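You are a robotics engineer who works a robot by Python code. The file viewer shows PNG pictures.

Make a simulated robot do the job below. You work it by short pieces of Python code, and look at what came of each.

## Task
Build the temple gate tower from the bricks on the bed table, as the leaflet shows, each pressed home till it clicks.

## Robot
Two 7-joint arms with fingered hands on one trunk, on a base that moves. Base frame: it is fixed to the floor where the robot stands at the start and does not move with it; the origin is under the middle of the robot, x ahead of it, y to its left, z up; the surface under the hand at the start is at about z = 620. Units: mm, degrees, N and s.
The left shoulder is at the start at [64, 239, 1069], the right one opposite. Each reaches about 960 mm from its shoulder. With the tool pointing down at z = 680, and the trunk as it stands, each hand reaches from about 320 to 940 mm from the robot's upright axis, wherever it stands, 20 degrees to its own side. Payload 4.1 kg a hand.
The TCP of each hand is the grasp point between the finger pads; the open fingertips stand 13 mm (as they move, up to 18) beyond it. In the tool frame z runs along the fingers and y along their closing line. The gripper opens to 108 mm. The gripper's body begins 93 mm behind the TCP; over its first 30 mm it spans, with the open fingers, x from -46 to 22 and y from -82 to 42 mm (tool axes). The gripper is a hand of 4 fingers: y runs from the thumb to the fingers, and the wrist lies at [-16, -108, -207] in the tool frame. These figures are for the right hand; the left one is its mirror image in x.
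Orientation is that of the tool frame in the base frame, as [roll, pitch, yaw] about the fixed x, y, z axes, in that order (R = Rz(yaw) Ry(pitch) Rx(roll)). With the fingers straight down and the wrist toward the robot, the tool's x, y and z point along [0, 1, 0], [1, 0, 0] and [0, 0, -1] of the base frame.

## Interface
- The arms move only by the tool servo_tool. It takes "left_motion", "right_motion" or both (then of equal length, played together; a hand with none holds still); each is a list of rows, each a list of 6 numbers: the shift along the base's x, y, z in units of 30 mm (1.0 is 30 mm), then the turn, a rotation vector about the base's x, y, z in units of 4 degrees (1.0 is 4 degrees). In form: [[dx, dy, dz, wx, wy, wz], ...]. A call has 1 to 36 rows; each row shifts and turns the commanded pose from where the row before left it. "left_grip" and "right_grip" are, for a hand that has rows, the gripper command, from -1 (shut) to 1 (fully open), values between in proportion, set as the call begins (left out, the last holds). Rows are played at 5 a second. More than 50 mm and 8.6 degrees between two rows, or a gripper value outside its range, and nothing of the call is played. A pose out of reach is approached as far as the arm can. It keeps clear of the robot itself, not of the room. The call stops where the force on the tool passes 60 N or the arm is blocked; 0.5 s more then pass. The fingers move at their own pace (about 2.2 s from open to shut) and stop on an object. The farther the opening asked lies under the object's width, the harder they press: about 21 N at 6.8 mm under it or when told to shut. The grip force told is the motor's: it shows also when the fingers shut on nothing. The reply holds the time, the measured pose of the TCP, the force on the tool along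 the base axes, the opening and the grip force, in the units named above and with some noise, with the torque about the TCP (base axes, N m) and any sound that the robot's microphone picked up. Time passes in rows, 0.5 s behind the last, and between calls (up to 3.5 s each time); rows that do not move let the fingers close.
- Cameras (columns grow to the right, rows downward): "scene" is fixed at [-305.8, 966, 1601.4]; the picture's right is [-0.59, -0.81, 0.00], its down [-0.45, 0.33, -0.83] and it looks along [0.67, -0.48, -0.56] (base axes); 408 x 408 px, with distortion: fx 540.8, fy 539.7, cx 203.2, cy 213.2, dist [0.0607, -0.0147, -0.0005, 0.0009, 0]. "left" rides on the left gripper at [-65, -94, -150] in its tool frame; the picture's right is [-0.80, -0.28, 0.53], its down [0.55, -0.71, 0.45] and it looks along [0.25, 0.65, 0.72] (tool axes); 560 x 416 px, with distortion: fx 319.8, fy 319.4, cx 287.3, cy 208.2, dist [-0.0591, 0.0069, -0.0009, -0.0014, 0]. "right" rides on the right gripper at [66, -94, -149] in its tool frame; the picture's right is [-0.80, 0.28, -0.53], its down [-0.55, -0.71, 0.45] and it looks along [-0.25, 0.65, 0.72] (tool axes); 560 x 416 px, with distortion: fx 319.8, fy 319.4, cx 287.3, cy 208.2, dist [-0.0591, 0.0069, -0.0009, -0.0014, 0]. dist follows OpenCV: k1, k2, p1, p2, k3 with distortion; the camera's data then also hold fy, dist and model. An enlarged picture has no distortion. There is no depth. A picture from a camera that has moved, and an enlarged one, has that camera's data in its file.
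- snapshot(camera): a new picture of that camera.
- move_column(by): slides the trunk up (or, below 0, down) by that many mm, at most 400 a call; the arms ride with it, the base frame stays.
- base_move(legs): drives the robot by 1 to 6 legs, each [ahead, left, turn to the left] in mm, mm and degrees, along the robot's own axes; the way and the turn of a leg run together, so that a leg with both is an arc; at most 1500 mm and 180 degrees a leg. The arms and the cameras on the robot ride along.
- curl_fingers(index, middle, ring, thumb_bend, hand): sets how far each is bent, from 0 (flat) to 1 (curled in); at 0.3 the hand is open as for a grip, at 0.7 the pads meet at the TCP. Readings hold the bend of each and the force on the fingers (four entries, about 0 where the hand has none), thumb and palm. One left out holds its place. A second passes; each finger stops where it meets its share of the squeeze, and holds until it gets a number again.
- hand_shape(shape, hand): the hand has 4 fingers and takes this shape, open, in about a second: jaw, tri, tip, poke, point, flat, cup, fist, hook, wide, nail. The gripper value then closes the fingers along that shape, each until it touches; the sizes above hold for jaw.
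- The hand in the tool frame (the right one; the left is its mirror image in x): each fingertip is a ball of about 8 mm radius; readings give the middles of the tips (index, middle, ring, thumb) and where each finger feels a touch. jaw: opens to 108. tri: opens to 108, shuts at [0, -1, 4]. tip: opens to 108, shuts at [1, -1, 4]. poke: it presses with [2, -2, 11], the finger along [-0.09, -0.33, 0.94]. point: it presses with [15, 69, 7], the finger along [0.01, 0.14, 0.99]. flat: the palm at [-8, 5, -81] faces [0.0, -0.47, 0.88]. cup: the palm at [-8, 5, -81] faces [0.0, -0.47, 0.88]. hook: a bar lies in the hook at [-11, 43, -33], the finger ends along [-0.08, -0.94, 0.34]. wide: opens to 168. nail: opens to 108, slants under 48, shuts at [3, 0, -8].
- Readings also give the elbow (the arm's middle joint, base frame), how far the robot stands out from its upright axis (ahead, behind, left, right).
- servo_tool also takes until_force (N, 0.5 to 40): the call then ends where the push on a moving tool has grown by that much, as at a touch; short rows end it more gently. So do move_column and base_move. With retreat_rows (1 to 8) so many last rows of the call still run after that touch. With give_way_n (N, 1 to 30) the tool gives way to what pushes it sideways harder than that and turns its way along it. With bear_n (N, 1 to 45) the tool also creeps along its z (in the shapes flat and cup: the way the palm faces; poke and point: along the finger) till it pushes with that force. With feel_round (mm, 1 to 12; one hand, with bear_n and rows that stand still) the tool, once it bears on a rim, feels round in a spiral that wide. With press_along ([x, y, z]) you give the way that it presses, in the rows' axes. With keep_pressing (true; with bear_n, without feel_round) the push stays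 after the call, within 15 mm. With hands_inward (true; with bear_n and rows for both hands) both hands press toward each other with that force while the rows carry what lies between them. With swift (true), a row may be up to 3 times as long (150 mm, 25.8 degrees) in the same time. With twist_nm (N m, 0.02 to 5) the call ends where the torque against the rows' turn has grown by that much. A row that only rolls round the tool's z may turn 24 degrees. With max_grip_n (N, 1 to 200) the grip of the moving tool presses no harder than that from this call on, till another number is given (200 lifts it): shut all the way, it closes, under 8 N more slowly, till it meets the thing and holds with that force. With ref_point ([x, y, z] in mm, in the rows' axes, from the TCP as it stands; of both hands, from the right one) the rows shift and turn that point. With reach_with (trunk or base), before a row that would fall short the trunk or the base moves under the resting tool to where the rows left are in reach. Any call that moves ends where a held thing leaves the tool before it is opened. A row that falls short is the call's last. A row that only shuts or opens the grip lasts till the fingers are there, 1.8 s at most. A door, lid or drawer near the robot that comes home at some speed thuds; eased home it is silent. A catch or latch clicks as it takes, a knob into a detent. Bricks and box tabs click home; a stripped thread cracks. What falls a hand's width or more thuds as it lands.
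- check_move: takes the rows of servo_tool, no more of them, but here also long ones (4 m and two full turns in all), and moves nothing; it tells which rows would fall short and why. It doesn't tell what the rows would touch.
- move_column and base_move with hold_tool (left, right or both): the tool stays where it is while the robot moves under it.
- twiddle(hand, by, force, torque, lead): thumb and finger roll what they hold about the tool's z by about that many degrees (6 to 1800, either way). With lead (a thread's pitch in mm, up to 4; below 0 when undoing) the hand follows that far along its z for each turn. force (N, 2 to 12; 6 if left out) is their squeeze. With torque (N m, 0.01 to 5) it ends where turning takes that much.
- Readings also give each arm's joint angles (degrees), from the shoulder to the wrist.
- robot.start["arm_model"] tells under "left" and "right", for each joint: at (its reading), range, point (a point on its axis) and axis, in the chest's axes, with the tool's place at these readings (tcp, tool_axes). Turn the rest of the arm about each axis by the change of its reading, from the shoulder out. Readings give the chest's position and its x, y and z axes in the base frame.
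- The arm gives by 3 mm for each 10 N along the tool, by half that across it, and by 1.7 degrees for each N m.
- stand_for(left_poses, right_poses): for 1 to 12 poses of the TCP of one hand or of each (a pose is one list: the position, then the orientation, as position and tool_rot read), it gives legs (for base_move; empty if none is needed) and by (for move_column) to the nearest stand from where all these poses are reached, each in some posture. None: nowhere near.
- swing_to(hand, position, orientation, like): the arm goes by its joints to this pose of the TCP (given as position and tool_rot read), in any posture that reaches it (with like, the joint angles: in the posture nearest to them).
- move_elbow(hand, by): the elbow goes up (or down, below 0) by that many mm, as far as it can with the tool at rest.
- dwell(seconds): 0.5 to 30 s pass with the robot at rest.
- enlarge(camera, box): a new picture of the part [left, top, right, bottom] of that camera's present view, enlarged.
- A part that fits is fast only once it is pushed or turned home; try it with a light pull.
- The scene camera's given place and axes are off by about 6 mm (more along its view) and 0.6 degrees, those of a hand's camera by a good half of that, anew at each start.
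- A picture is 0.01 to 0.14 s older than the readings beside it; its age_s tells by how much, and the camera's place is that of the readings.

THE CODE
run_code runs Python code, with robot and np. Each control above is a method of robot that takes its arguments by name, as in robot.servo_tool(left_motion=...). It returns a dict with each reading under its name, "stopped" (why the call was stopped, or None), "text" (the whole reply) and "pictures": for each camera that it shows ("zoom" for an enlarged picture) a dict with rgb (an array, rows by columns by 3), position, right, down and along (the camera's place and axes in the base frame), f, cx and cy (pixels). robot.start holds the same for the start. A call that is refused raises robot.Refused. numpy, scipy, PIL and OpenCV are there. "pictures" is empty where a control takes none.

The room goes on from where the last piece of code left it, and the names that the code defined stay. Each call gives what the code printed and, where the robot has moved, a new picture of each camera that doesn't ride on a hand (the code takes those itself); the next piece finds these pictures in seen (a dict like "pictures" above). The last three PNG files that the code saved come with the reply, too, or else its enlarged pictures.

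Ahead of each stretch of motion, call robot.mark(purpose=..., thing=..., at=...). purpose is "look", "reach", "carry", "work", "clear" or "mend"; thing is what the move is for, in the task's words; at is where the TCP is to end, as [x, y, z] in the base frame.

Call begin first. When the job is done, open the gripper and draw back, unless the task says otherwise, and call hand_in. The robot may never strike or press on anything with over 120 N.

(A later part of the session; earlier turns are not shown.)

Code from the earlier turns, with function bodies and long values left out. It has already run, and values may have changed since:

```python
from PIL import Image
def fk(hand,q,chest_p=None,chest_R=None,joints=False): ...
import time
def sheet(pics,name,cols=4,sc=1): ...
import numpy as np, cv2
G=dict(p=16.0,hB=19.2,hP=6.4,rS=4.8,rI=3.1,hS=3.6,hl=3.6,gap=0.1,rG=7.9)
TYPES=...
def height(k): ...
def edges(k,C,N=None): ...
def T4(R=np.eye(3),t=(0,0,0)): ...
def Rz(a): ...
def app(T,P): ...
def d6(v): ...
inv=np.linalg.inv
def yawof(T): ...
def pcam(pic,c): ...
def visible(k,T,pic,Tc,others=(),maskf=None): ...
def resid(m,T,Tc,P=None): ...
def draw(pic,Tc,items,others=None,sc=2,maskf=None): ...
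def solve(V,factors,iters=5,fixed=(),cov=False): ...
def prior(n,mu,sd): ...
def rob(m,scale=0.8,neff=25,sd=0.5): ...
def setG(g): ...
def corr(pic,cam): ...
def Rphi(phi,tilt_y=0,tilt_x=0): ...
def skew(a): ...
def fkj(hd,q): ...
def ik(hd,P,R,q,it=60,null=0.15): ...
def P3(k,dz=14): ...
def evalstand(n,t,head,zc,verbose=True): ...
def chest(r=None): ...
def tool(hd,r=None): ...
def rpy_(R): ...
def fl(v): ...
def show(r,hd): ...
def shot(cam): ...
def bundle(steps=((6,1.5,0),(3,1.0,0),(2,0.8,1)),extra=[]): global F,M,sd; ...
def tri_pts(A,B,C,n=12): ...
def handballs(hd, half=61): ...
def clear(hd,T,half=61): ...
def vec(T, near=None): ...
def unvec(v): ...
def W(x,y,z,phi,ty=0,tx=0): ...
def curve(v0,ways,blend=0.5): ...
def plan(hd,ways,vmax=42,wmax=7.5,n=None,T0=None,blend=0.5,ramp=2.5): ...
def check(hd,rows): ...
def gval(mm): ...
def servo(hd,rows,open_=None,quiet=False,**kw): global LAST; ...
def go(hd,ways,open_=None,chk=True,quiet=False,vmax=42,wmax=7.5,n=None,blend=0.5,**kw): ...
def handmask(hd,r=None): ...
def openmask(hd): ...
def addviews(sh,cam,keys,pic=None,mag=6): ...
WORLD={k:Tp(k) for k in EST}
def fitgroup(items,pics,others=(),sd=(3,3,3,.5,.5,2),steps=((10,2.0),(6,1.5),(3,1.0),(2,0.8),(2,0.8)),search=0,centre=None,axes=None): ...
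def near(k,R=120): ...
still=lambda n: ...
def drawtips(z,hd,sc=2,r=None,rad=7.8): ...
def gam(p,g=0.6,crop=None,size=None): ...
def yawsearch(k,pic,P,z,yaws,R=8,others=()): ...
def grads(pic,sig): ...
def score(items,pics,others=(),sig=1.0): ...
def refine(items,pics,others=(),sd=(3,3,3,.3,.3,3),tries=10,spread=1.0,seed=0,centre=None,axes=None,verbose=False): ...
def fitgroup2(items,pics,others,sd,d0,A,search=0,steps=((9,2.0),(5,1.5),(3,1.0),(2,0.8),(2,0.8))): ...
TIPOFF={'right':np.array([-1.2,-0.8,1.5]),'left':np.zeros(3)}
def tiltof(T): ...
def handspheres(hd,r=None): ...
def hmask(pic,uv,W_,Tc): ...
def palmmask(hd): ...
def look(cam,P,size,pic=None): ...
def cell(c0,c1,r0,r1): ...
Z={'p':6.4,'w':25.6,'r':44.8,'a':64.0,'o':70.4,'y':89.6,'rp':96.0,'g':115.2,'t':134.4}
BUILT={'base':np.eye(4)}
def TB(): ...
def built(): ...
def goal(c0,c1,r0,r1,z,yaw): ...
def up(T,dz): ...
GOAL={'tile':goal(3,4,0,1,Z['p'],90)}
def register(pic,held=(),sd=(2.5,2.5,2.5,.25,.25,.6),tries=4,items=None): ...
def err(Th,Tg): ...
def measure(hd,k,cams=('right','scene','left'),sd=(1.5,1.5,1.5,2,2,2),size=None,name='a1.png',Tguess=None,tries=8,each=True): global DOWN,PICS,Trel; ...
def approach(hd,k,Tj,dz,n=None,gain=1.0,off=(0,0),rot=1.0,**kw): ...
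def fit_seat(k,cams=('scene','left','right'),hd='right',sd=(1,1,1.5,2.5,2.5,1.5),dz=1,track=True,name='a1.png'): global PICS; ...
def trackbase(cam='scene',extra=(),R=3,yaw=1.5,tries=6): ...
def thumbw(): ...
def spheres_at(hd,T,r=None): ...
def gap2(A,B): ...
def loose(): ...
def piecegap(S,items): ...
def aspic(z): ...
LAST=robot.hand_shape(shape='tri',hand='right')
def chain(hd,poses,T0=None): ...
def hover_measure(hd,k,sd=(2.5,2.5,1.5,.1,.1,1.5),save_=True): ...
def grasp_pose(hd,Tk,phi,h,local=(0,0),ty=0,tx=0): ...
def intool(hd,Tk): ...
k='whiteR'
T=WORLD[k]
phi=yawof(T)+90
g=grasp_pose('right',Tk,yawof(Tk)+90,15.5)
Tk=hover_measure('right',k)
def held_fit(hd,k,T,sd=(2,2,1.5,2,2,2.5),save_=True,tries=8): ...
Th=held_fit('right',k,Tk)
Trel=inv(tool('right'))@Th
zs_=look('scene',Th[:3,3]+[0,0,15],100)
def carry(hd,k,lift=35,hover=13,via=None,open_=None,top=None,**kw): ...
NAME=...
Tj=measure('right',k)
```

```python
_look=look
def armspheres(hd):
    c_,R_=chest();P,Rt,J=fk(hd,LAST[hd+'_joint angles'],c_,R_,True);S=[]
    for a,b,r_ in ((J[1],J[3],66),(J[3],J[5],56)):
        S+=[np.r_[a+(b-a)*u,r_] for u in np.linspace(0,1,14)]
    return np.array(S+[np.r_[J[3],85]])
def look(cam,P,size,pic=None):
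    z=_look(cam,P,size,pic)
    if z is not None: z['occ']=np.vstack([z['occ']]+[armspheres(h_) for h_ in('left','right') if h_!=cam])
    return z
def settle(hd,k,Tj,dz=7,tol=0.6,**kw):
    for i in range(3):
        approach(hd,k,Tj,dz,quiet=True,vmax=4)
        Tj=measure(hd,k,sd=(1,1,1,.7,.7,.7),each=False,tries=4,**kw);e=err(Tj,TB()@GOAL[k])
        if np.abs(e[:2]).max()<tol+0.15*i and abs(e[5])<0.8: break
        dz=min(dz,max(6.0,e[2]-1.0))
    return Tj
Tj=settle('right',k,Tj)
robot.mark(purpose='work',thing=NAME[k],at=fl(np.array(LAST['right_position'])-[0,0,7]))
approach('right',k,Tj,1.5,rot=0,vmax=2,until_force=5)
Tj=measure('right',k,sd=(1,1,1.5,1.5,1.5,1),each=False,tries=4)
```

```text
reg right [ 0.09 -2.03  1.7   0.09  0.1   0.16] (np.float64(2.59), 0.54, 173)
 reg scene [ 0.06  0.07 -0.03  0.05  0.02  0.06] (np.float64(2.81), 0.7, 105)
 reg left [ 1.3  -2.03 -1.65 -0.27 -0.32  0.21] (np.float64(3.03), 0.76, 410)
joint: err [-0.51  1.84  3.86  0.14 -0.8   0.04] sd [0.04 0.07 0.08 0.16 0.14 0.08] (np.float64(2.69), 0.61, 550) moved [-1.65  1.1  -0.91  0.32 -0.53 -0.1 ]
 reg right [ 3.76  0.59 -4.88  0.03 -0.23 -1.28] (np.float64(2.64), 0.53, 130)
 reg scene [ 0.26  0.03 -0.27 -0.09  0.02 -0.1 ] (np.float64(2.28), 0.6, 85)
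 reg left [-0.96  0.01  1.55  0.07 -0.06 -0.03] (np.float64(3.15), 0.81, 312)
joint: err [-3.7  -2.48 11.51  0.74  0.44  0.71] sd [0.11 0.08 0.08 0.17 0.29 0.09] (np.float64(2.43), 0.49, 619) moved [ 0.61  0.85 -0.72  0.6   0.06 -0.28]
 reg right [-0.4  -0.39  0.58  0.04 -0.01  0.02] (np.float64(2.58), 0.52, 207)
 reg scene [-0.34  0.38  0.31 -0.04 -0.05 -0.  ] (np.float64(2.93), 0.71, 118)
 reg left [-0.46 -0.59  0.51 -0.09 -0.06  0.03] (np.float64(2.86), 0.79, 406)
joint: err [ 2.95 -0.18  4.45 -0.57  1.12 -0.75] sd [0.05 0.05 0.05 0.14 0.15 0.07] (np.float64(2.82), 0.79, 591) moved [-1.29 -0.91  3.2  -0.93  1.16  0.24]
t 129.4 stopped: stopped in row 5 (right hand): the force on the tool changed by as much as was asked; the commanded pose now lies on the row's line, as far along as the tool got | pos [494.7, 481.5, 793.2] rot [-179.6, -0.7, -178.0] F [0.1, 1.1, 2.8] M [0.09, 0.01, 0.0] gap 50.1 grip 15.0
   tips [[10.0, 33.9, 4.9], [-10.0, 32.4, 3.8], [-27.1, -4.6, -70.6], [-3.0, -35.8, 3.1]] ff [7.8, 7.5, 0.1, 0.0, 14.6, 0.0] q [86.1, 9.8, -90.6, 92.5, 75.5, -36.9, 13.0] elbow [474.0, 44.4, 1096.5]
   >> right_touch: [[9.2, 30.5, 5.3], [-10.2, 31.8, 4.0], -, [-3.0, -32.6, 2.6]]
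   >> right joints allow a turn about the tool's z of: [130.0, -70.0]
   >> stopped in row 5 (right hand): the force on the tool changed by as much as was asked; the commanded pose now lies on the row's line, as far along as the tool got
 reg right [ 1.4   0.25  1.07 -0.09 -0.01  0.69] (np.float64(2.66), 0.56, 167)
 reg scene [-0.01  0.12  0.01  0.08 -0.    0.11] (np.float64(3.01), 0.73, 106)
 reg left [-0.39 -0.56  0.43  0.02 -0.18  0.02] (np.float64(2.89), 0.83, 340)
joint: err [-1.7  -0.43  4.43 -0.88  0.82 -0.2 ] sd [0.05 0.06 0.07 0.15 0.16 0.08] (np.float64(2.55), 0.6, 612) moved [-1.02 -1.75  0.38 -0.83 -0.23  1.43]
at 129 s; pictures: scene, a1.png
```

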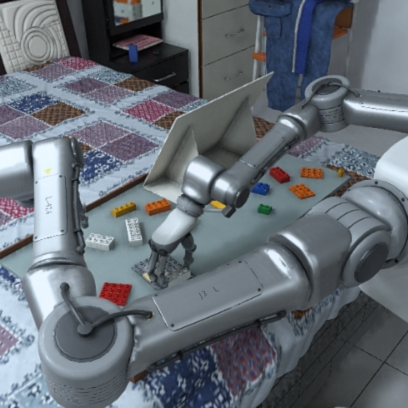

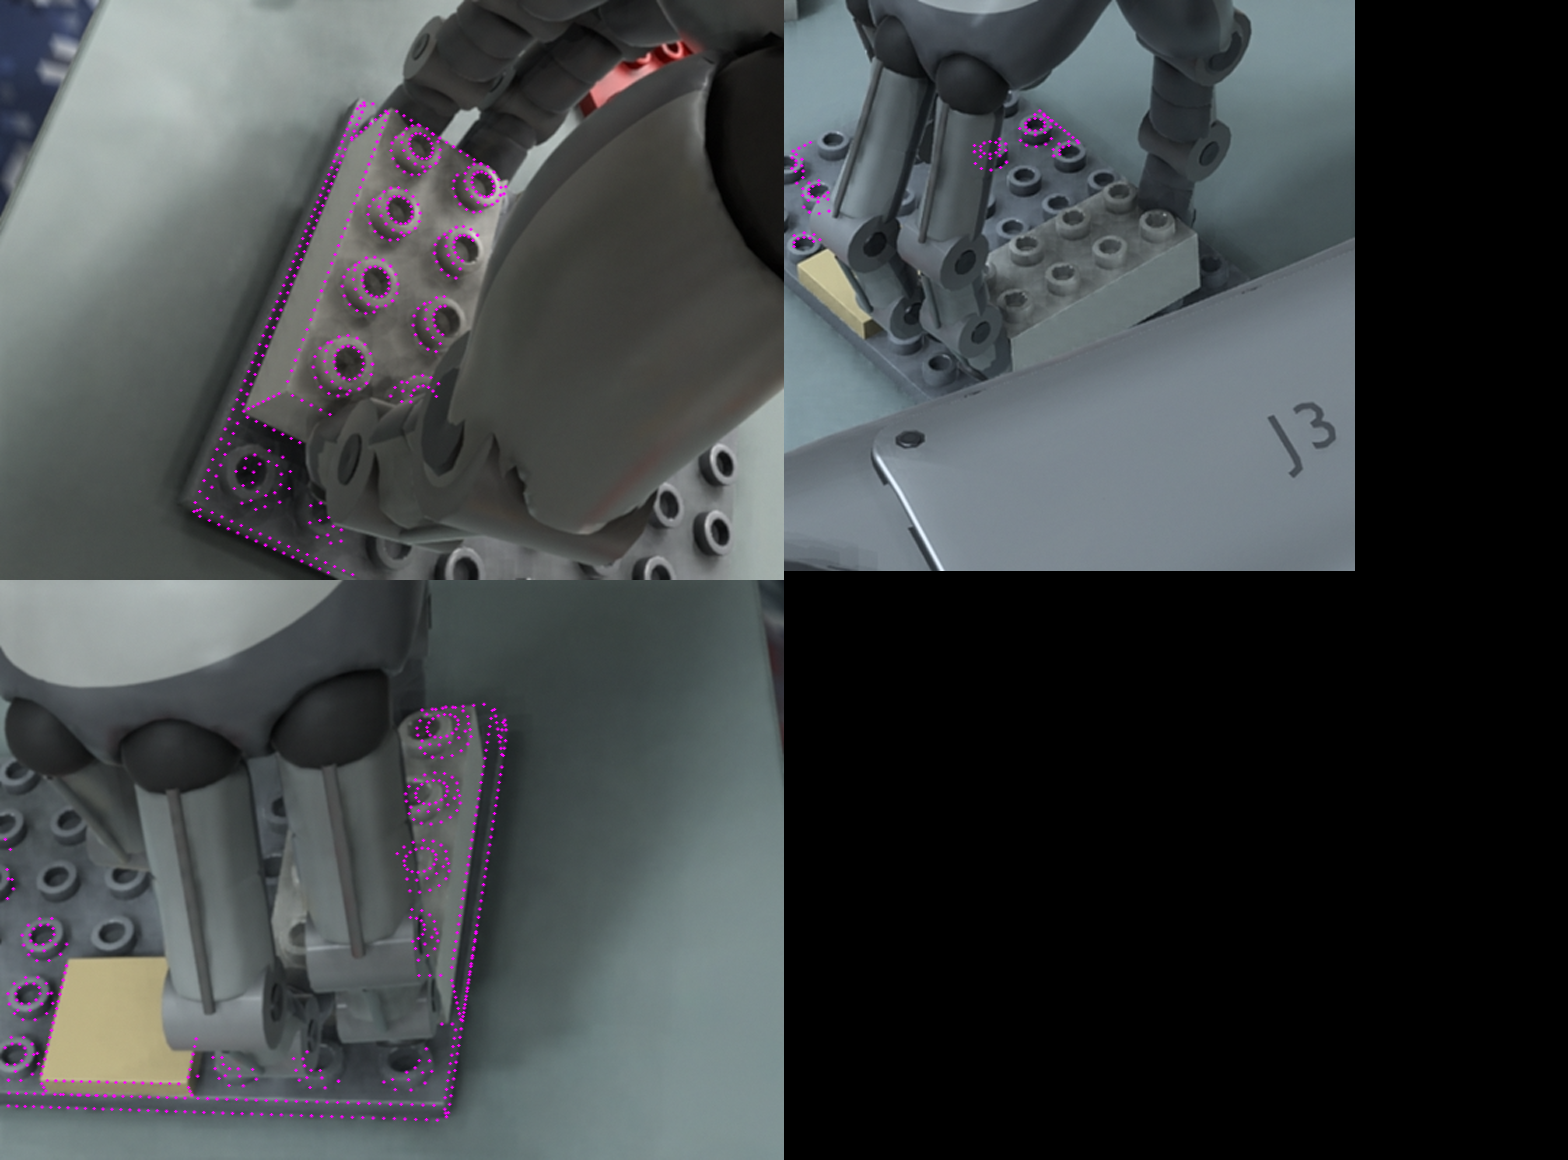

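```python
def gresp(pic,uv,n,sig,pol=None):
    gx,gy=grads(pic,sig);sh=uv.shape[:-1]
    u=uv[...,0].astype(np.float32).reshape(sh[0],-1);v=uv[...,1].astype(np.float32).reshape(sh[0],-1)
    a=cv2.remap(gx,u,v,cv2.INTER_LINEAR).reshape(sh+(3,));b=cv2.remap(gy,u,v,cv2.INTER_LINEAR).reshape(sh+(3,))
    g=a*n[...,0:1]+b*n[...,1:2];gn=np.sqrt((g**2).sum(-1));gt=np.sqrt(((-a*n[...,1:2]+b*n[...,0:1])**2).sum(-1))
    r=np.maximum(gn-0.7*gt,0)
    if pol is not None: r=np.where(g[...,0]*pol[:,None]<0,r*0.25,r)
    return r
_visible=visible
def visible(k,T,pic,Tc,others=(),maskf=None):
    v=_visible(k,T,pic,Tc,others,maskf);P,Tn,kind=edges(k,v['C']);out=np.c_[Tn[:,1],-Tn[:,0],np.zeros(len(P))]
    c=app(inv(Tc)@T,P+0.2*out);c[:,2]=np.maximum(c[:,2],1);sg=np.sign(((pcam(pic,c)-v['uv'])*v['n']).sum(1))
    v['pol']=np.where(kind==2,sg,np.where(kind==1,-sg,0));return v
def match(k,T,pic,Tc,rng,others=(),sig=1.0,maskf=None,thr=1.5,v=None):
    if v is None: v=visible(k,T,pic,Tc,others,maskf)
    else:
        v=dict(v);c=app(inv(Tc)@T,v['P']);c[:,2]=np.maximum(c[:,2],1);v['uv']=pcam(pic,c)
    i=np.nonzero(v['ok'])[0]
    if len(i)<5: return None
    st=0.5 if rng<8 else 1.0
    d=np.arange(-rng-1,rng+1.01,st);uv=v['uv'][i][:,None]+d[None,:,None]*v['n'][i][:,None]
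    g=gresp(pic,uv,np.broadcast_to(v['n'][i][:,None],uv.shape),sig,v['pol'][i])
    pk=np.zeros_like(g,bool);pk[:,1:-1]=(g[:,1:-1]>=g[:,:-2])&(g[:,1:-1]>g[:,2:])
    sc=np.where(pk,np.sqrt(g)*np.exp(-0.5*(d/(0.7*rng))**2),0);j=np.clip(sc.argmax(1),1,len(d)-2);r=np.arange(len(i))
    a,b,c=g[r,j-1],g[r,j],g[r,j+1];off=d[j]+st*np.clip(0.5*(a-c)/(a-2*b+c-1e-9),-1,1)
    good=(sc[r,j]>0)&(b>thr);w=np.minimum(b/10,1)**0.5*np.array([1,1,1,0.5,0.4])[v['kind'][i]]
    return dict(k=k,pic=pic,i=i[good],P=v['P'][i][good],q=(v['uv'][i]+off[:,None]*v['n'][i])[good],n=v['n'][i][good],w=w[good],C=v['C'],kind=v['kind'][i][good],nvis=len(i))
def gridscore(pic,Tc,items,allitems,S,sig=1.5,nmax=500):
    """summed edge score of items shifted by each row of S (world)"""
    Ps=[];Ns=[];Po=[]
    for k,T in items:
        v=visible(k,T,pic,Tc,allitems,hmask);i=v['ok']&(v['kind']<3);Ps.append(app(T,v['P'][i]));Ns.append(v['n'][i]);Po.append(v['pol'][i])
    P=np.vstack(Ps);N=np.vstack(Ns);Po=np.concatenate(Po);n0=len(P)
    if n0<8: return np.zeros(len(S))
    if n0>nmax: j=np.linspace(0,n0-1,nmax).astype(int);P,N,Po=P[j],N[j],Po[j]
    Ti=inv(Tc);c=app(Ti,P)[:,None]+(S@Ti[:3,:3].T)[None];uv=pcam(pic,c.reshape(-1,3)).reshape(len(P),len(S),2)
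    g=np.sqrt(np.minimum(gresp(pic,uv,np.broadcast_to(N[:,None],uv.shape),sig,Po),20))
    return (g.mean(0)-g.mean())*min(n0,400)**0.75
def grid(rx,ry,rz,st):
    f=lambda r:np.arange(-np.floor(r/st),np.floor(r/st)+.1)*st
    return np.array(np.meshgrid(f(rx),f(ry),f(rz))).reshape(3,-1).T
_look2=_look
def look(cam,P,size,pic=None):
    z=_look2(cam,P,size,pic)
    if z is None: return None
    occ=[]
    for hd in('left','right'):
        S,n=handspheres(hd)
        if hd==cam:
            S=S[:n].copy();zt=app(inv(tool(hd)),S[:,:3])[:,2];S[:,3]+=0.8;S[:,:3]-=tool(hd)[:3,:3]@TIPOFF[hd];S=S[zt>-56]
        else:
            A=armspheres(hd);A[:,3]-=14;S=np.vstack([S,A])
        occ.append(S)
    z['occ']=np.vstack(occ);return z
REG={'scene':np.zeros(3),'left':np.zeros(3),'right':np.zeros(3)}   # where each camera last stood against its data
def statics(pic,R=170): return [(k,T) for k,T in loose() if np.linalg.norm(T[:2,3]-TB()[:2,3])<R]
def joint(hd=None,k=None,Th=None,cams=('right','scene','left'),Rb=2.5,hsd=(1.5,1.5,1.5,1.5,1.5,1.5),attached=True,name='a1.png',size=None,verbose=True):
    """fit base plate (with what is built), piece k and the cameras together"""
    global PICS,Trel,DOWN
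    pics=[];cams=list(cams)
    if k is not None and Th is None: Th=tool(hd)@Trel
    top=max([T[2,3]+height(a) for a,T in BUILT.items()]);mid=app(TB(),[0,0,top*0.55])
    for cam in cams:
        ps=[look(cam,mid,165 if cam!='scene' else 150)]
        if k is not None and cam!='scene': ps.append(look(cam,app(Th,[0,0,height(k)*0.7]),size or max(TYPES[k][1:])*16+40))
        pics+=[p for p in ps if p is not None]
    cams=[c for c in cams if any(p['cam']==c for p in pics)]
    U={'b':np.zeros(3),'h':np.zeros(6)}
    for c in cams: U[c]=np.r_[REG[c] if c!=hd or not attached else np.zeros(3),0,0,0]
    B0=TB().copy();Bf=lambda b:T4(t=(b[0],b[1],0))@B0@T4(Rz(b[2]))
    A=T4(t=mid);Ai=inv(A);Cf=lambda c:A@d6(c)@Ai
    st=statics(None);bl=[(a,T) for a,T in BUILT.items() if a!=k]
    if k is not None:
        if attached:
            own=[p for p in pics if p['cam']==hd][-1];D,d,s_,q=refine([(k,Th)],[own],sd=hsd,tries=6);Th=D@Th
            if verbose: print(' in hand',d,q)
        Ah=T4(t=Th[:3,3]);Hf=lambda h:Ah@d6(h)@inv(Ah)@Th
    def state():
        S=[(a,Bf(U['b'])@T) for a,T in bl];H=[(k,Hf(U['h']))] if k is not None else []
        return S,H,S+H+st
    TC=lambda p:Cf(U[p['cam']])@p['Tc']
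    fixedc=[p for p in pics if p['cam']!=hd or not attached]
    # 1. base plate from the cameras that stand still
    S,H,allI=state();Gd=grid(Rb,Rb,0,0.5);best=(-1e9,)
    for yw in ((0,) if Rb<2 else np.arange(-Rb*0.6,Rb*0.6+.01,Rb*0.2)):
        U['b'][2]=yw;S,H,allI=state();sc=sum(gridscore(p,TC(p),S,allI,Gd) for p in fixedc)-0.15*((Gd**2).sum(1)+yw*yw)*(2.5/Rb)**2 if fixedc else -(Gd**2).sum(1)-yw*yw
        if sc.max()>best[0]: best=(sc.max(),Gd[sc.argmax()],yw)
    U['b']=np.r_[best[1][:2],best[2]]
    # 2. the working hand with its piece
    if k is not None:
        S,H,allI=state();Gd=grid(4,4,4,0.67);sc=-0.25*(Gd**2).sum(1)
        for p in pics:
            if p['cam']==hd and attached: sc=sc+gridscore(p,TC(p),S+st,allI,-Gd)
            else: sc=sc+gridscore(p,TC(p),H,allI,Gd)
        g=Gd[sc.argmax()];U['h'][:3]=g
        if attached: U[hd][:3]=g
    PRs=[prior('b',U['b'],[1,1,.7])]+([prior('h',U['h'],[2,2,2,1.5,1.5,1.5])] if k is not None else [])
    for c in cams: PRs.append(prior(c,U[c] if c==hd and attached else np.r_[REG[c],0,0,0],[.15]*3+[.02]*3 if c=='scene' else [1.2]*3+[.12]*3))
    for it,(rng_,sig) in enumerate(((5,1.3),(3.5,1.0),(2.5,0.9),(2,0.8),(2,0.8))):
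        S,H,allI=state();Fs=[];Q={}
        for p in pics:
            Tc=TC(p);c=p['cam']
            for a,T in allI:
                if it in(0,2): p['vis',a]=visible(a,T,p,Tc,allI,hmask)
                m=match(a,T,p,Tc,rng_,sig=sig,v=p['vis',a])
                if m is None or len(m['P'])<8: continue
                rb=rob(m,scale=max(0.7,rng_/4),neff=40)
                if a==k: f=((c,'h'),lambda c_,h,m=m,p=p:resid(m,Hf(h),Cf(c_)@p['Tc']),rb);g='held'
                elif a in BUILT: f=((c,'b'),lambda c_,b,m=m,p=p,T=BUILT[a]:resid(m,Bf(b)@T,Cf(c_)@p['Tc']),rb);g='built'
                else: f=((c,),lambda c_,m=m,p=p,T=T:resid(m,T,Cf(c_)@p['Tc']),(rb[0]*2,rb[1]*0.02));g='loose'
                Fs.append(f);Q.setdefault((c,g),[]).append((f,m['nvis']))
        sdv=solve(U,Fs+PRs,iters=2,cov=True)
    qual={}
    for key,fs in Q.items():
        nv=sum(n for f,n in fs);qual[key]=(round(sum((np.abs(f[1](*[U[n] for n in f[0]]))<1.2).sum() for f,n in fs)/nv,2),nv)
    S,H,allI=state();WORLD['base']=Bf(U['b'])
    for c in cams:
        if c!='scene': REG[c]=U[c][:3].copy()
    for p in pics: p['Tc']=TC(p)
    PICS=pics;show_=[p for p in pics if p['cam']=='scene' or k is None or p is [x for x in pics if x['cam']==p['cam']][-1]]
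    if hd in cams and k is not None: show_.append([x for x in pics if x['cam']==hd][0])
    if name: sheet([draw(x,x['Tc'],S+H,others=allI,sc=1.4,maskf=hmask) for x in show_[:4]],name,2)
    if verbose: print(' base',U['b'],'cams',{c:U[c][:3].round(1).tolist() for c in cams},'\n q',{a[0][0]+'.'+a[1]:(float(b[0]),b[1]) for a,b in qual.items() if a[1]!='loose'})
    global QUAL;QUAL=qual
    if k is None: return
    Tj=H[0][1];print('ERR',k,err(Tj,TB()@GOAL[k]),'sd',sdv['h'])
    if attached: DOWN=inv(Cf(U[hd]));Trel=inv(tool(hd))@DOWN@Tj
    return Tj
t0=time.time();Trel=inv(tool('right'))@PICS[0]['D']@Tj;Tj=joint('right',k,hsd=(2.5,2.5,2,1.5,1.5,2));print(time.time()-t0)
z=look('right',(tool('right')@Trel)[:3,3]+[0,0,15],100);Image.fromarray(drawtips(z,'right',2)).save('a2.png')
```

```text
in hand [ 0.64  0.7  -0.9   0.44 -0.39  0.14] (np.float64(3.16), 0.84, 379)
 base [ 0.11  0.02 -0.02] cams {'right': [1.1, 0.5, -0.1], 'scene': [0.0, -0.0, 0.1], 'left': [0.6, 0.5, -0.7]} 
 q {'r.built': (0.78, 741), 'r.held': (0.84, 752), 's.built': (0.83, 448), 's.held': (0.76, 176), 'l.built': (0.85, 997), 'l.held': (0.65, 396)}
ERR whiteR [ 1.31  0.14  4.41 -0.89  0.64  0.48] sd [0.15 0.15 0.07 0.12 0.14 0.07]
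12.164947748184204
at 129 s; pictures: a1.png, a2.png
```

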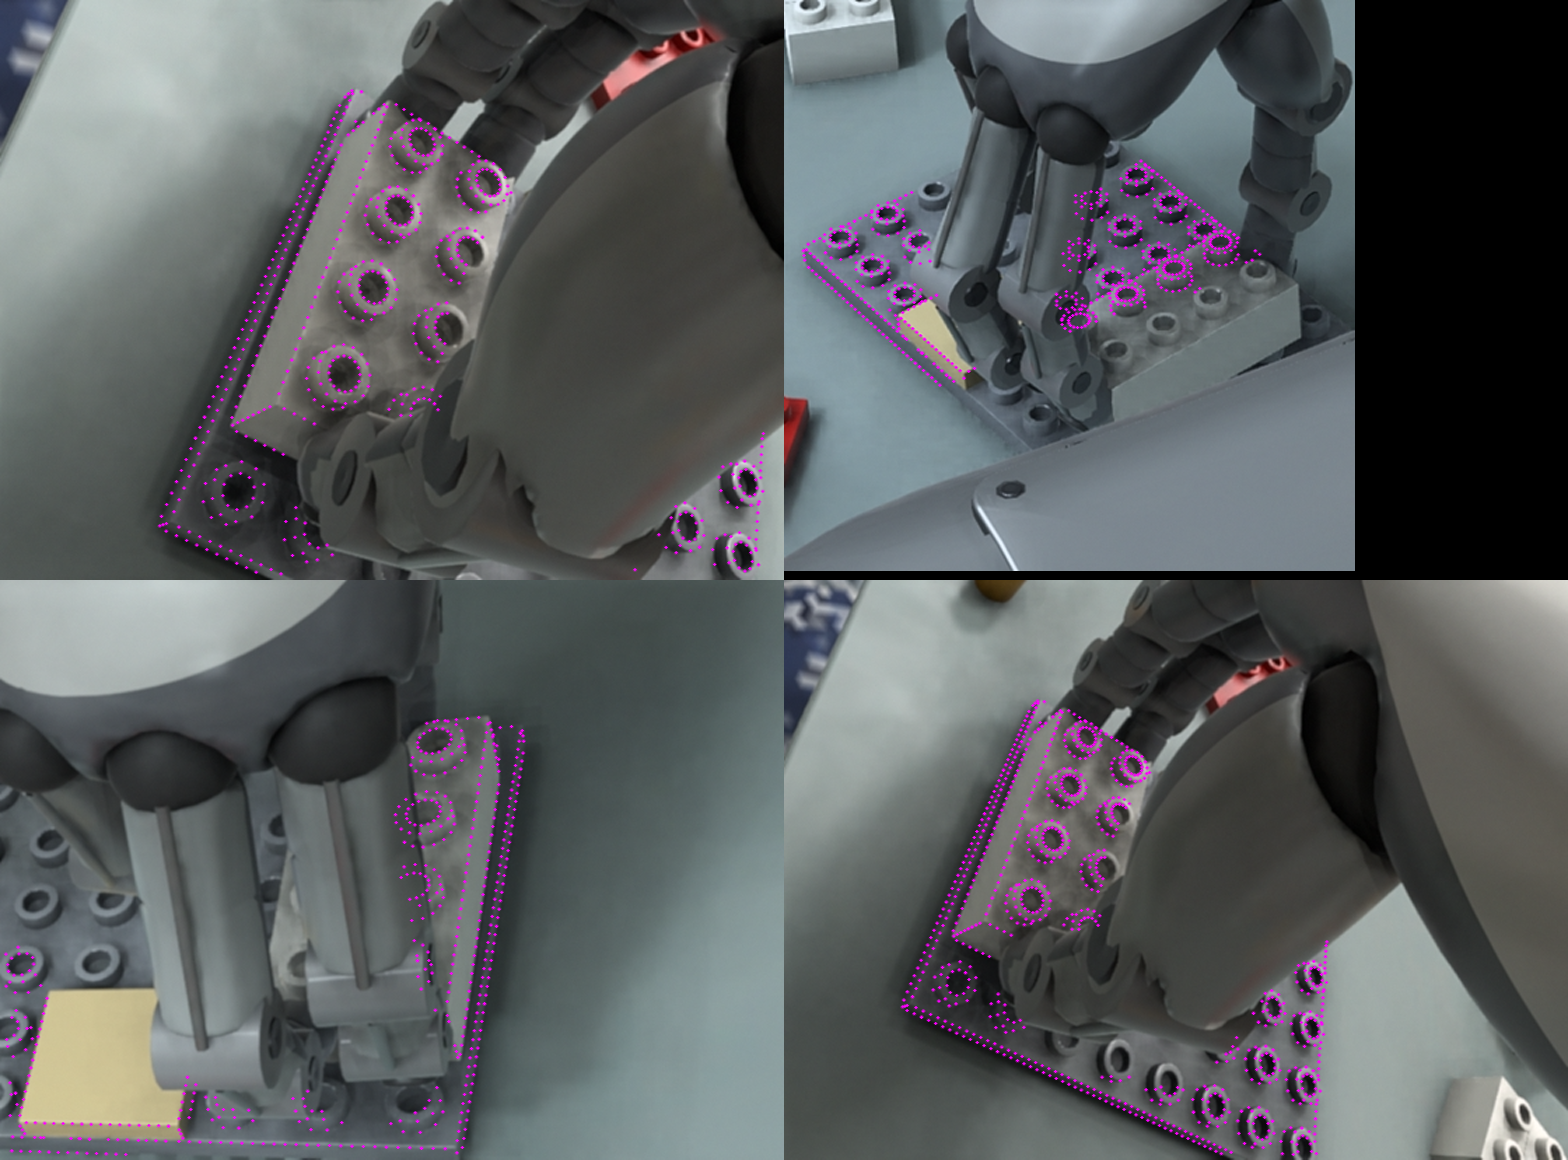

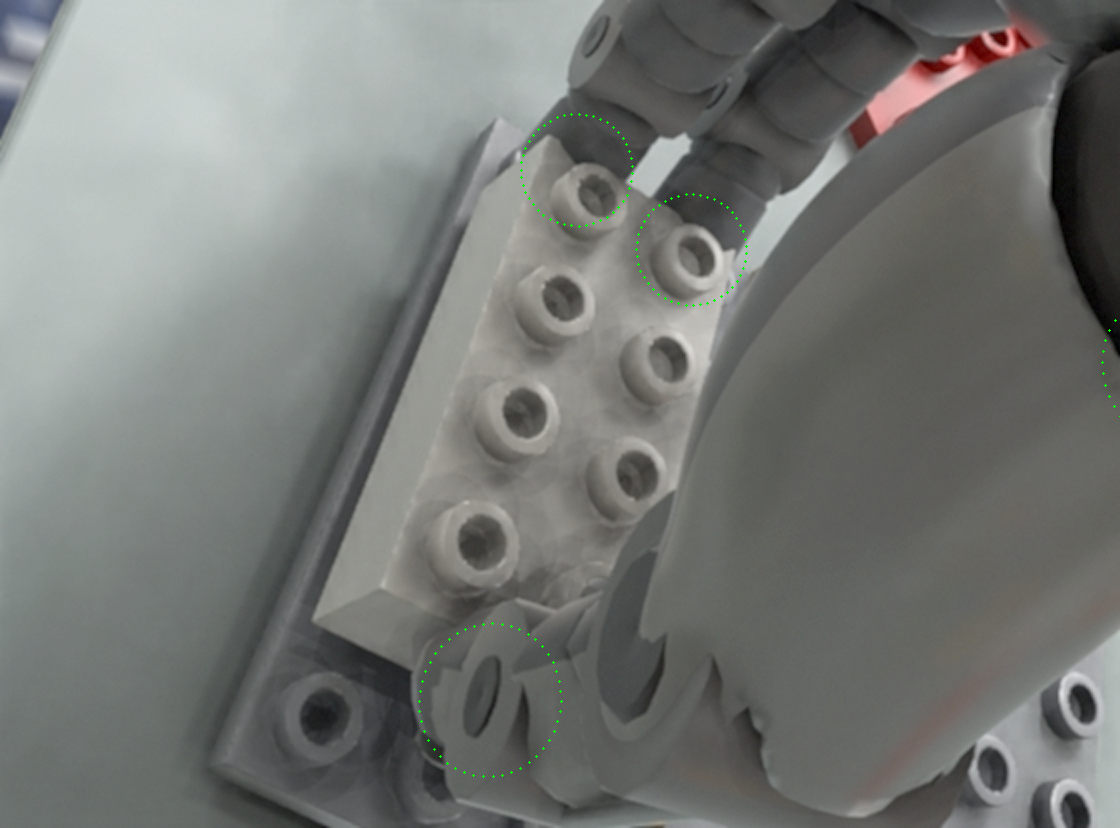

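```python
approach('right',k,Tj,6.5,vmax=2,open_=53,max_grip_n=13)
Tj=joint('right',k,Rb=1.5)
```

```text
t 130.5 stopped: None | pos [492.9, 481.9, 793.2] rot [-179.8, -0.3, -178.5] F [-0.1, -0.7, 0.0] M [0.01, 0.01, -0.01] gap 54.4 grip 5.8
   tips [[9.0, 34.4, 3.9], [-9.3, 35.0, 3.8], [-26.5, -6.7, -64.4], [-3.0, -35.8, 3.1]] ff [3.5, 2.8, 0.0, 0.1, 6.4, 0.0] q [85.8, 10.3, -90.8, 93.6, 73.0, -36.9, 15.3] elbow [476.7, 41.0, 1090.5]
   >> right_touch: [[8.8, 29.7, 3.7], [-9.3, 30.8, 3.7], -, [-2.6, -32.2, 3.0]]
   >> right joints allow a turn about the tool's z of: [130.0, -80.0]
 in hand [ 0.9  -0.78  1.06  0.62  0.3   0.33] (np.float64(3.13), 0.84, 379)
 base [ 0.02 -0.45  0.3 ] cams {'right': [1.1, 0.1, -0.4], 'scene': [0.1, 0.0, 0.1], 'left': [0.6, 0.5, -0.7]} 
 q {'r.built': (0.78, 757), 'r.held': (0.84, 750), 's.built': (0.83, 436), 's.held': (0.73, 168), 'l.built': (0.87, 1009), 'l.held': (0.62, 390)}
ERR whiteR [ 0.12  0.08  5.38 -0.24  1.04 -0.17] sd [0.15 0.15 0.07 0.12 0.13 0.07]
at 130 s; pictures: scene, a1.png
```

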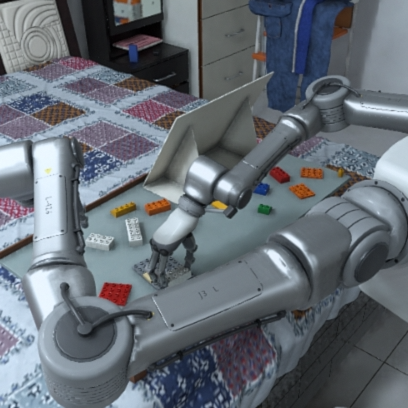

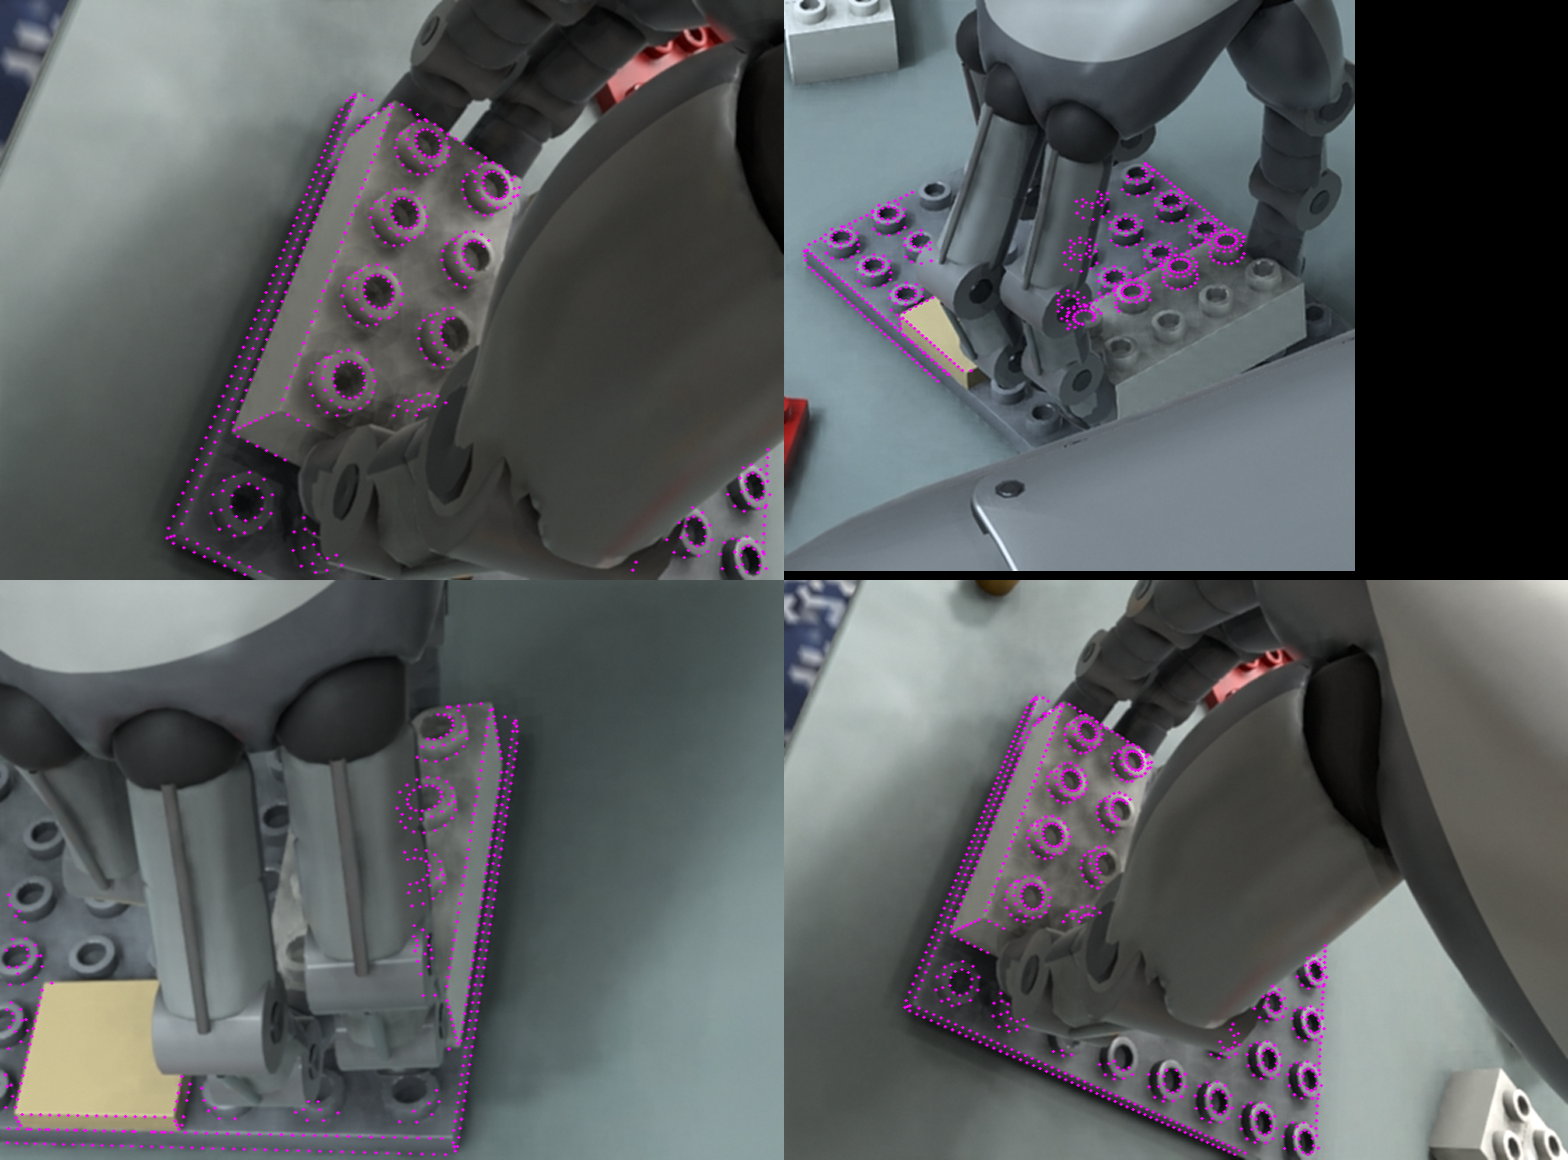

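```python
import inspect
hd='right';k='whiteR'
robot.mark(purpose='work',thing=NAME[k],at=fl(tool(hd)[:3,3]-[0,0,5.4]))
r=approach(hd,k,Tj,2.0,rot=0,vmax=2,until_force=5)
r=servo(hd,still(8),bear_n=12,press_along=[0,0,-1])
sheet([look('right',app(TB()@GOAL[k],[0,0,10]),110),look('left',app(TB()@GOAL[k],[0,0,10]),110),look('scene',app(TB()@GOAL[k],[0,0,10]),110)],'a1.png',3)
```

```text
t 131.8 stopped: None | pos [492.2, 481.8, 790.5] rot [-179.9, -0.2, -178.4] F [0.5, 0.0, 1.8] M [-0.01, -0.04, -0.01] gap 53.9 grip 4.3
   tips [[9.0, 34.4, 3.9], [-9.3, 35.0, 3.8], [-26.8, -5.0, -68.9], [-4.4, -36.0, 3.6]] ff [2.4, 2.7, 0.0, 0.1, 5.2, 0.0] q [85.6, 10.1, -90.9, 93.5, 72.7, -36.8, 15.3] elbow [475.3, 41.5, 1091.1]
   >> right_touch: [[8.5, 30.0, 4.3], [-9.3, 30.6, 3.1], -, [-3.3, -33.3, 2.5]]
   >> right joints allow a turn about the tool's z of: [130.0, -70.0]
t 133.9 stopped: None | pos [494.0, 482.4, 786.8] rot [179.6, -0.1, -178.6] F [0.5, -1.0, 12.6] M [0.2, 0.1, -0.04] gap 55.2 grip 5.8
   tips [[10.6, 34.1, 4.0], [-10.2, 33.9, 3.8], [-27.0, -4.8, -70.0], [-3.8, -36.9, 2.4]] ff [10.1, 2.3, 0.0, 0.0, 6.6, 0.0] q [84.8, 9.9, -91.1, 93.0, 72.0, -36.2, 15.1] elbow [475.7, 41.1, 1083.2]
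   >> left_mean force: [-0.05, 0.01, 0.16]
   >> right_mean force: [0.29, -0.5, 9.25]
   >> right_touch: [[11.0, 33.4, 10.2], [-10.1, 30.5, 4.0], -, [-4.2, -34.2, 3.6]]
   >> right joints allow a turn about the tool's z of: [120.0, -70.0]
at 134 s; pictures: scene, a1.png
```

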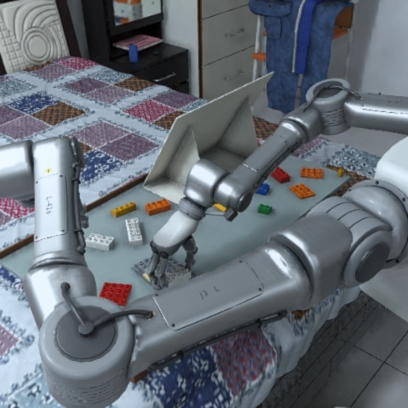

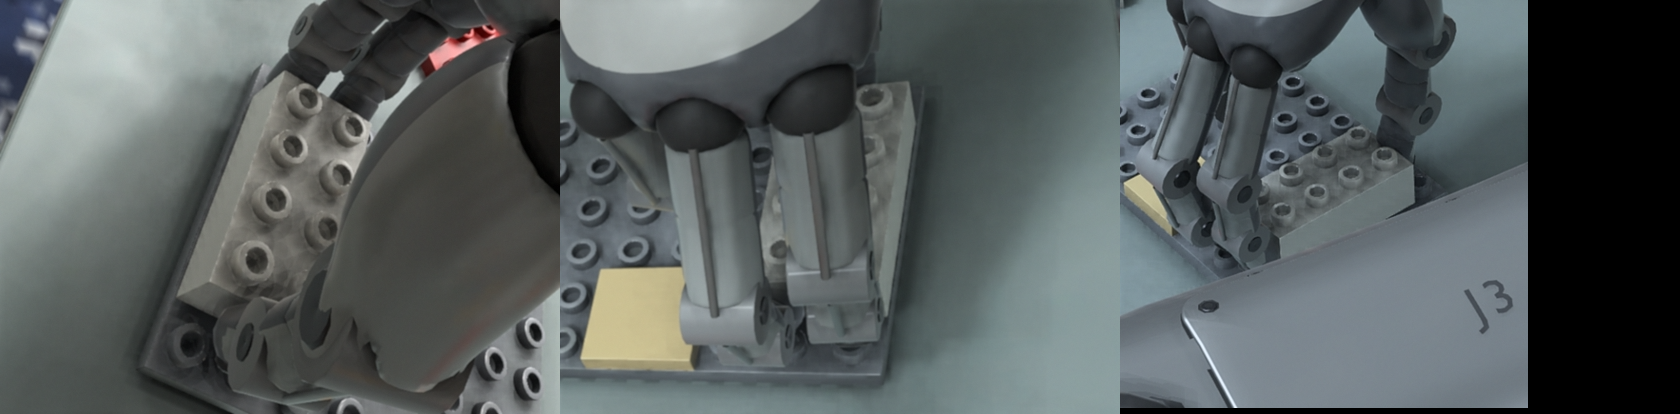

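```python
Tj=joint(hd,k)
print(G)
```

```text
in hand [-0.28 -0.43  2.33  0.22 -0.02  0.48] (np.float64(3.14), 0.7, 359)
 base [0.44 0.29 0.08] cams {'right': [0.3, 0.8, 1.0], 'scene': [0.1, -0.1, 0.1], 'left': [0.2, 1.1, 0.2]} 
 q {'r.built': (0.77, 742), 'r.held': (0.85, 712), 's.built': (0.88, 393), 's.held': (0.76, 168), 'l.built': (0.81, 941), 'l.held': (0.63, 360)}
ERR whiteR [-0.38 -0.12  3.67 -0.36  0.29 -0.22] sd [0.16 0.15 0.08 0.12 0.14 0.07]
{'p': 16.0, 'hB': 19.2, 'hP': 6.4, 'rS': 4.643688574343191, 'rI': 2.8219552396281493, 'hS': 4.294830073567498, 'hl': 7.0, 'gap': 0.23725725437222633, 'rG': 7.576348667734453}
at 134 s; pictures: a1.png
```

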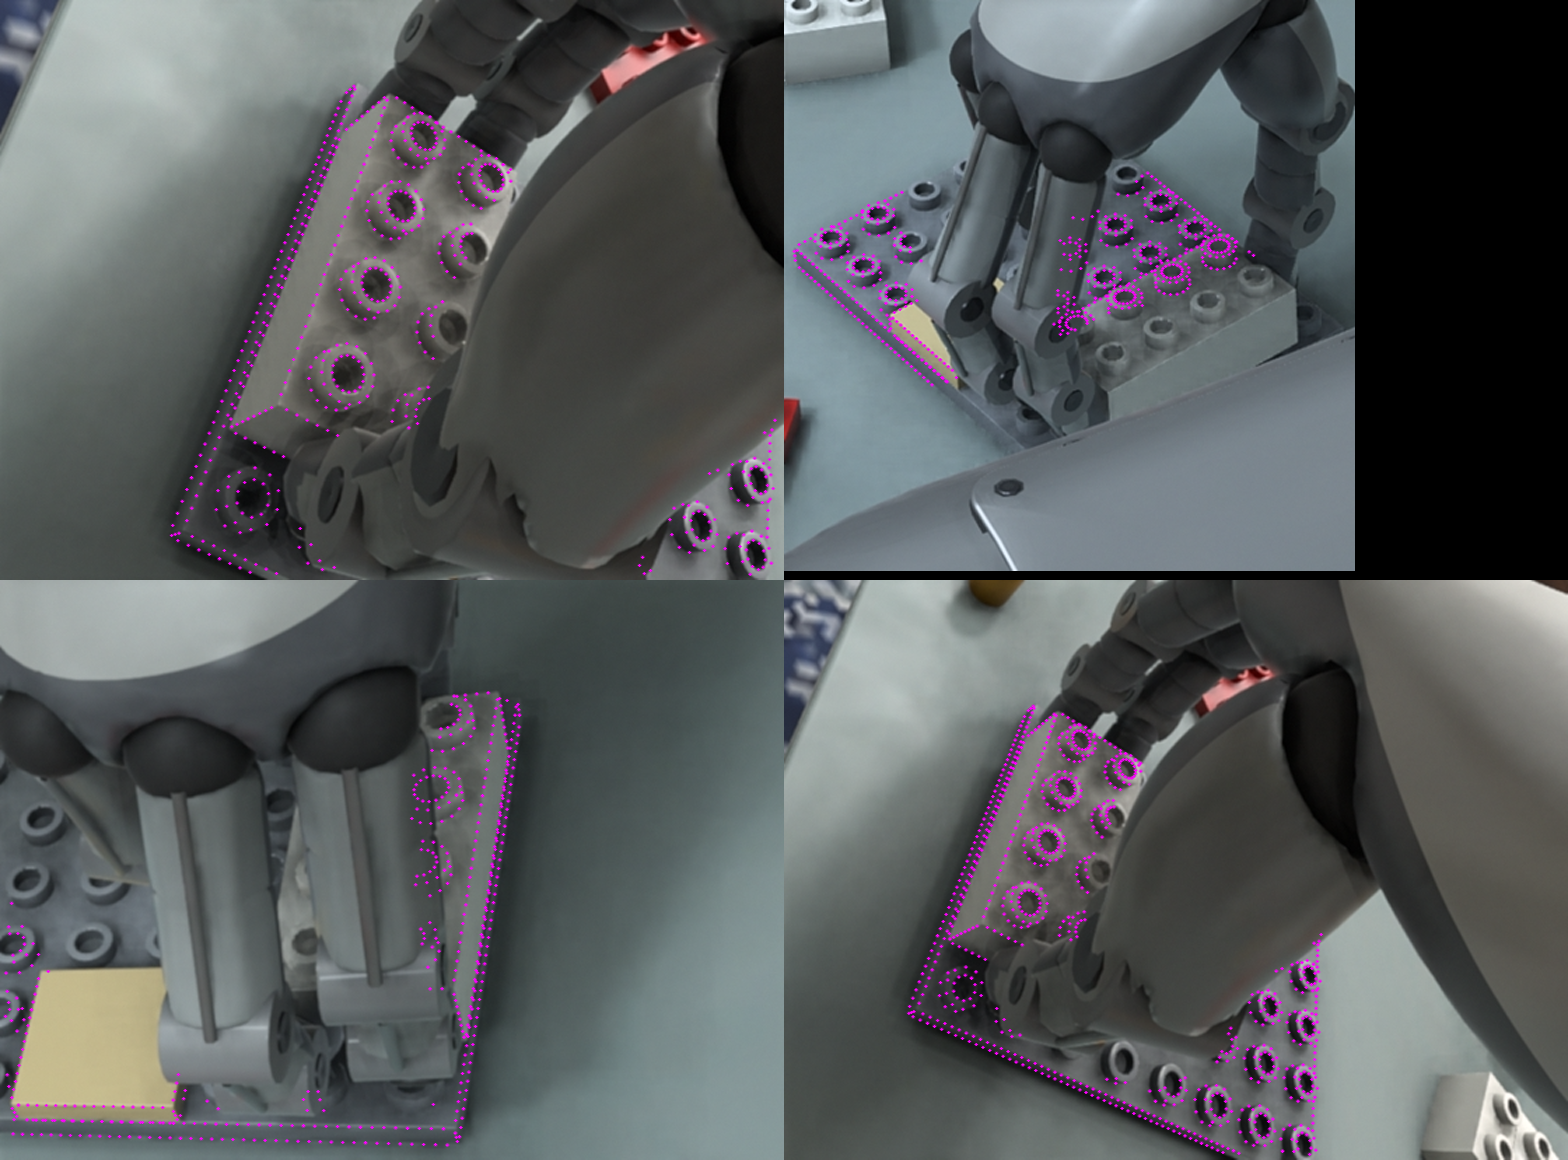

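```python
r=servo(hd,still(3),bear_n=1.5,press_along=[0,0,-1],quiet=True);print(r['right_position'],r['right_ft_force'])
Tb=TB()@GOAL[k]
z0=tool(hd)[2,3];ztop=Tj[2,3]+19.2+4.3+12+3.5-TIPOFF[hd][2]
print('rise',ztop-z0)
d=ztop-z0
rows=still(2)+[[0,0,d*f/30,0,0,0] for f in (0.2,0.35,0.3,0.15)]
r=servo(hd,rows,open_=72)
Tk=joint(hd,k,Th=Tj,attached=False)
print(intool(hd,Tk))
```

```text
[493.1, 481.4, 787.2] [0.0, 0.8, 2.1]
rise 25.711255514141726
t 137.5 stopped: None | pos [492.7, 480.5, 812.7] rot [-179.9, -0.2, -178.5] F [0.4, 0.8, 0.1] M [0.0, 0.0, -0.03] gap 73.6 grip 0.1
   tips [[8.3, 44.1, 5.1], [-10.6, 43.4, 3.9], [-26.5, -6.9, -60.2], [-5.2, -44.3, 3.0]] ff [0.1, 0.1, 0.0, 0.1, 0.0, 0.0] q [87.1, 11.0, -89.3, 94.8, 74.3, -38.2, 15.3] elbow [479.2, 38.3, 1105.2]
   >> right joints allow a turn about the tool's z of: [140.0, -80.0]
 base [-0.24  1.08 -0.63] cams {'right': [-0.4, 0.7, -0.1], 'scene': [0.1, -0.0, 0.1], 'left': [0.6, 0.5, -0.7]} 
 q {'r.built': (0.73, 723), 'r.held': (0.88, 952), 's.built': (0.83, 537), 's.held': (0.9, 146), 'l.built': (0.83, 1151), 'l.held': (0.69, 470)}
ERR whiteR [-0.12 -0.07  3.43 -0.25  0.31 -0.11] sd [0.15 0.14 0.07 0.11 0.14 0.07]
[-1.71  0.26 39.03]
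at 137 s; pictures: scene, a1.png
```

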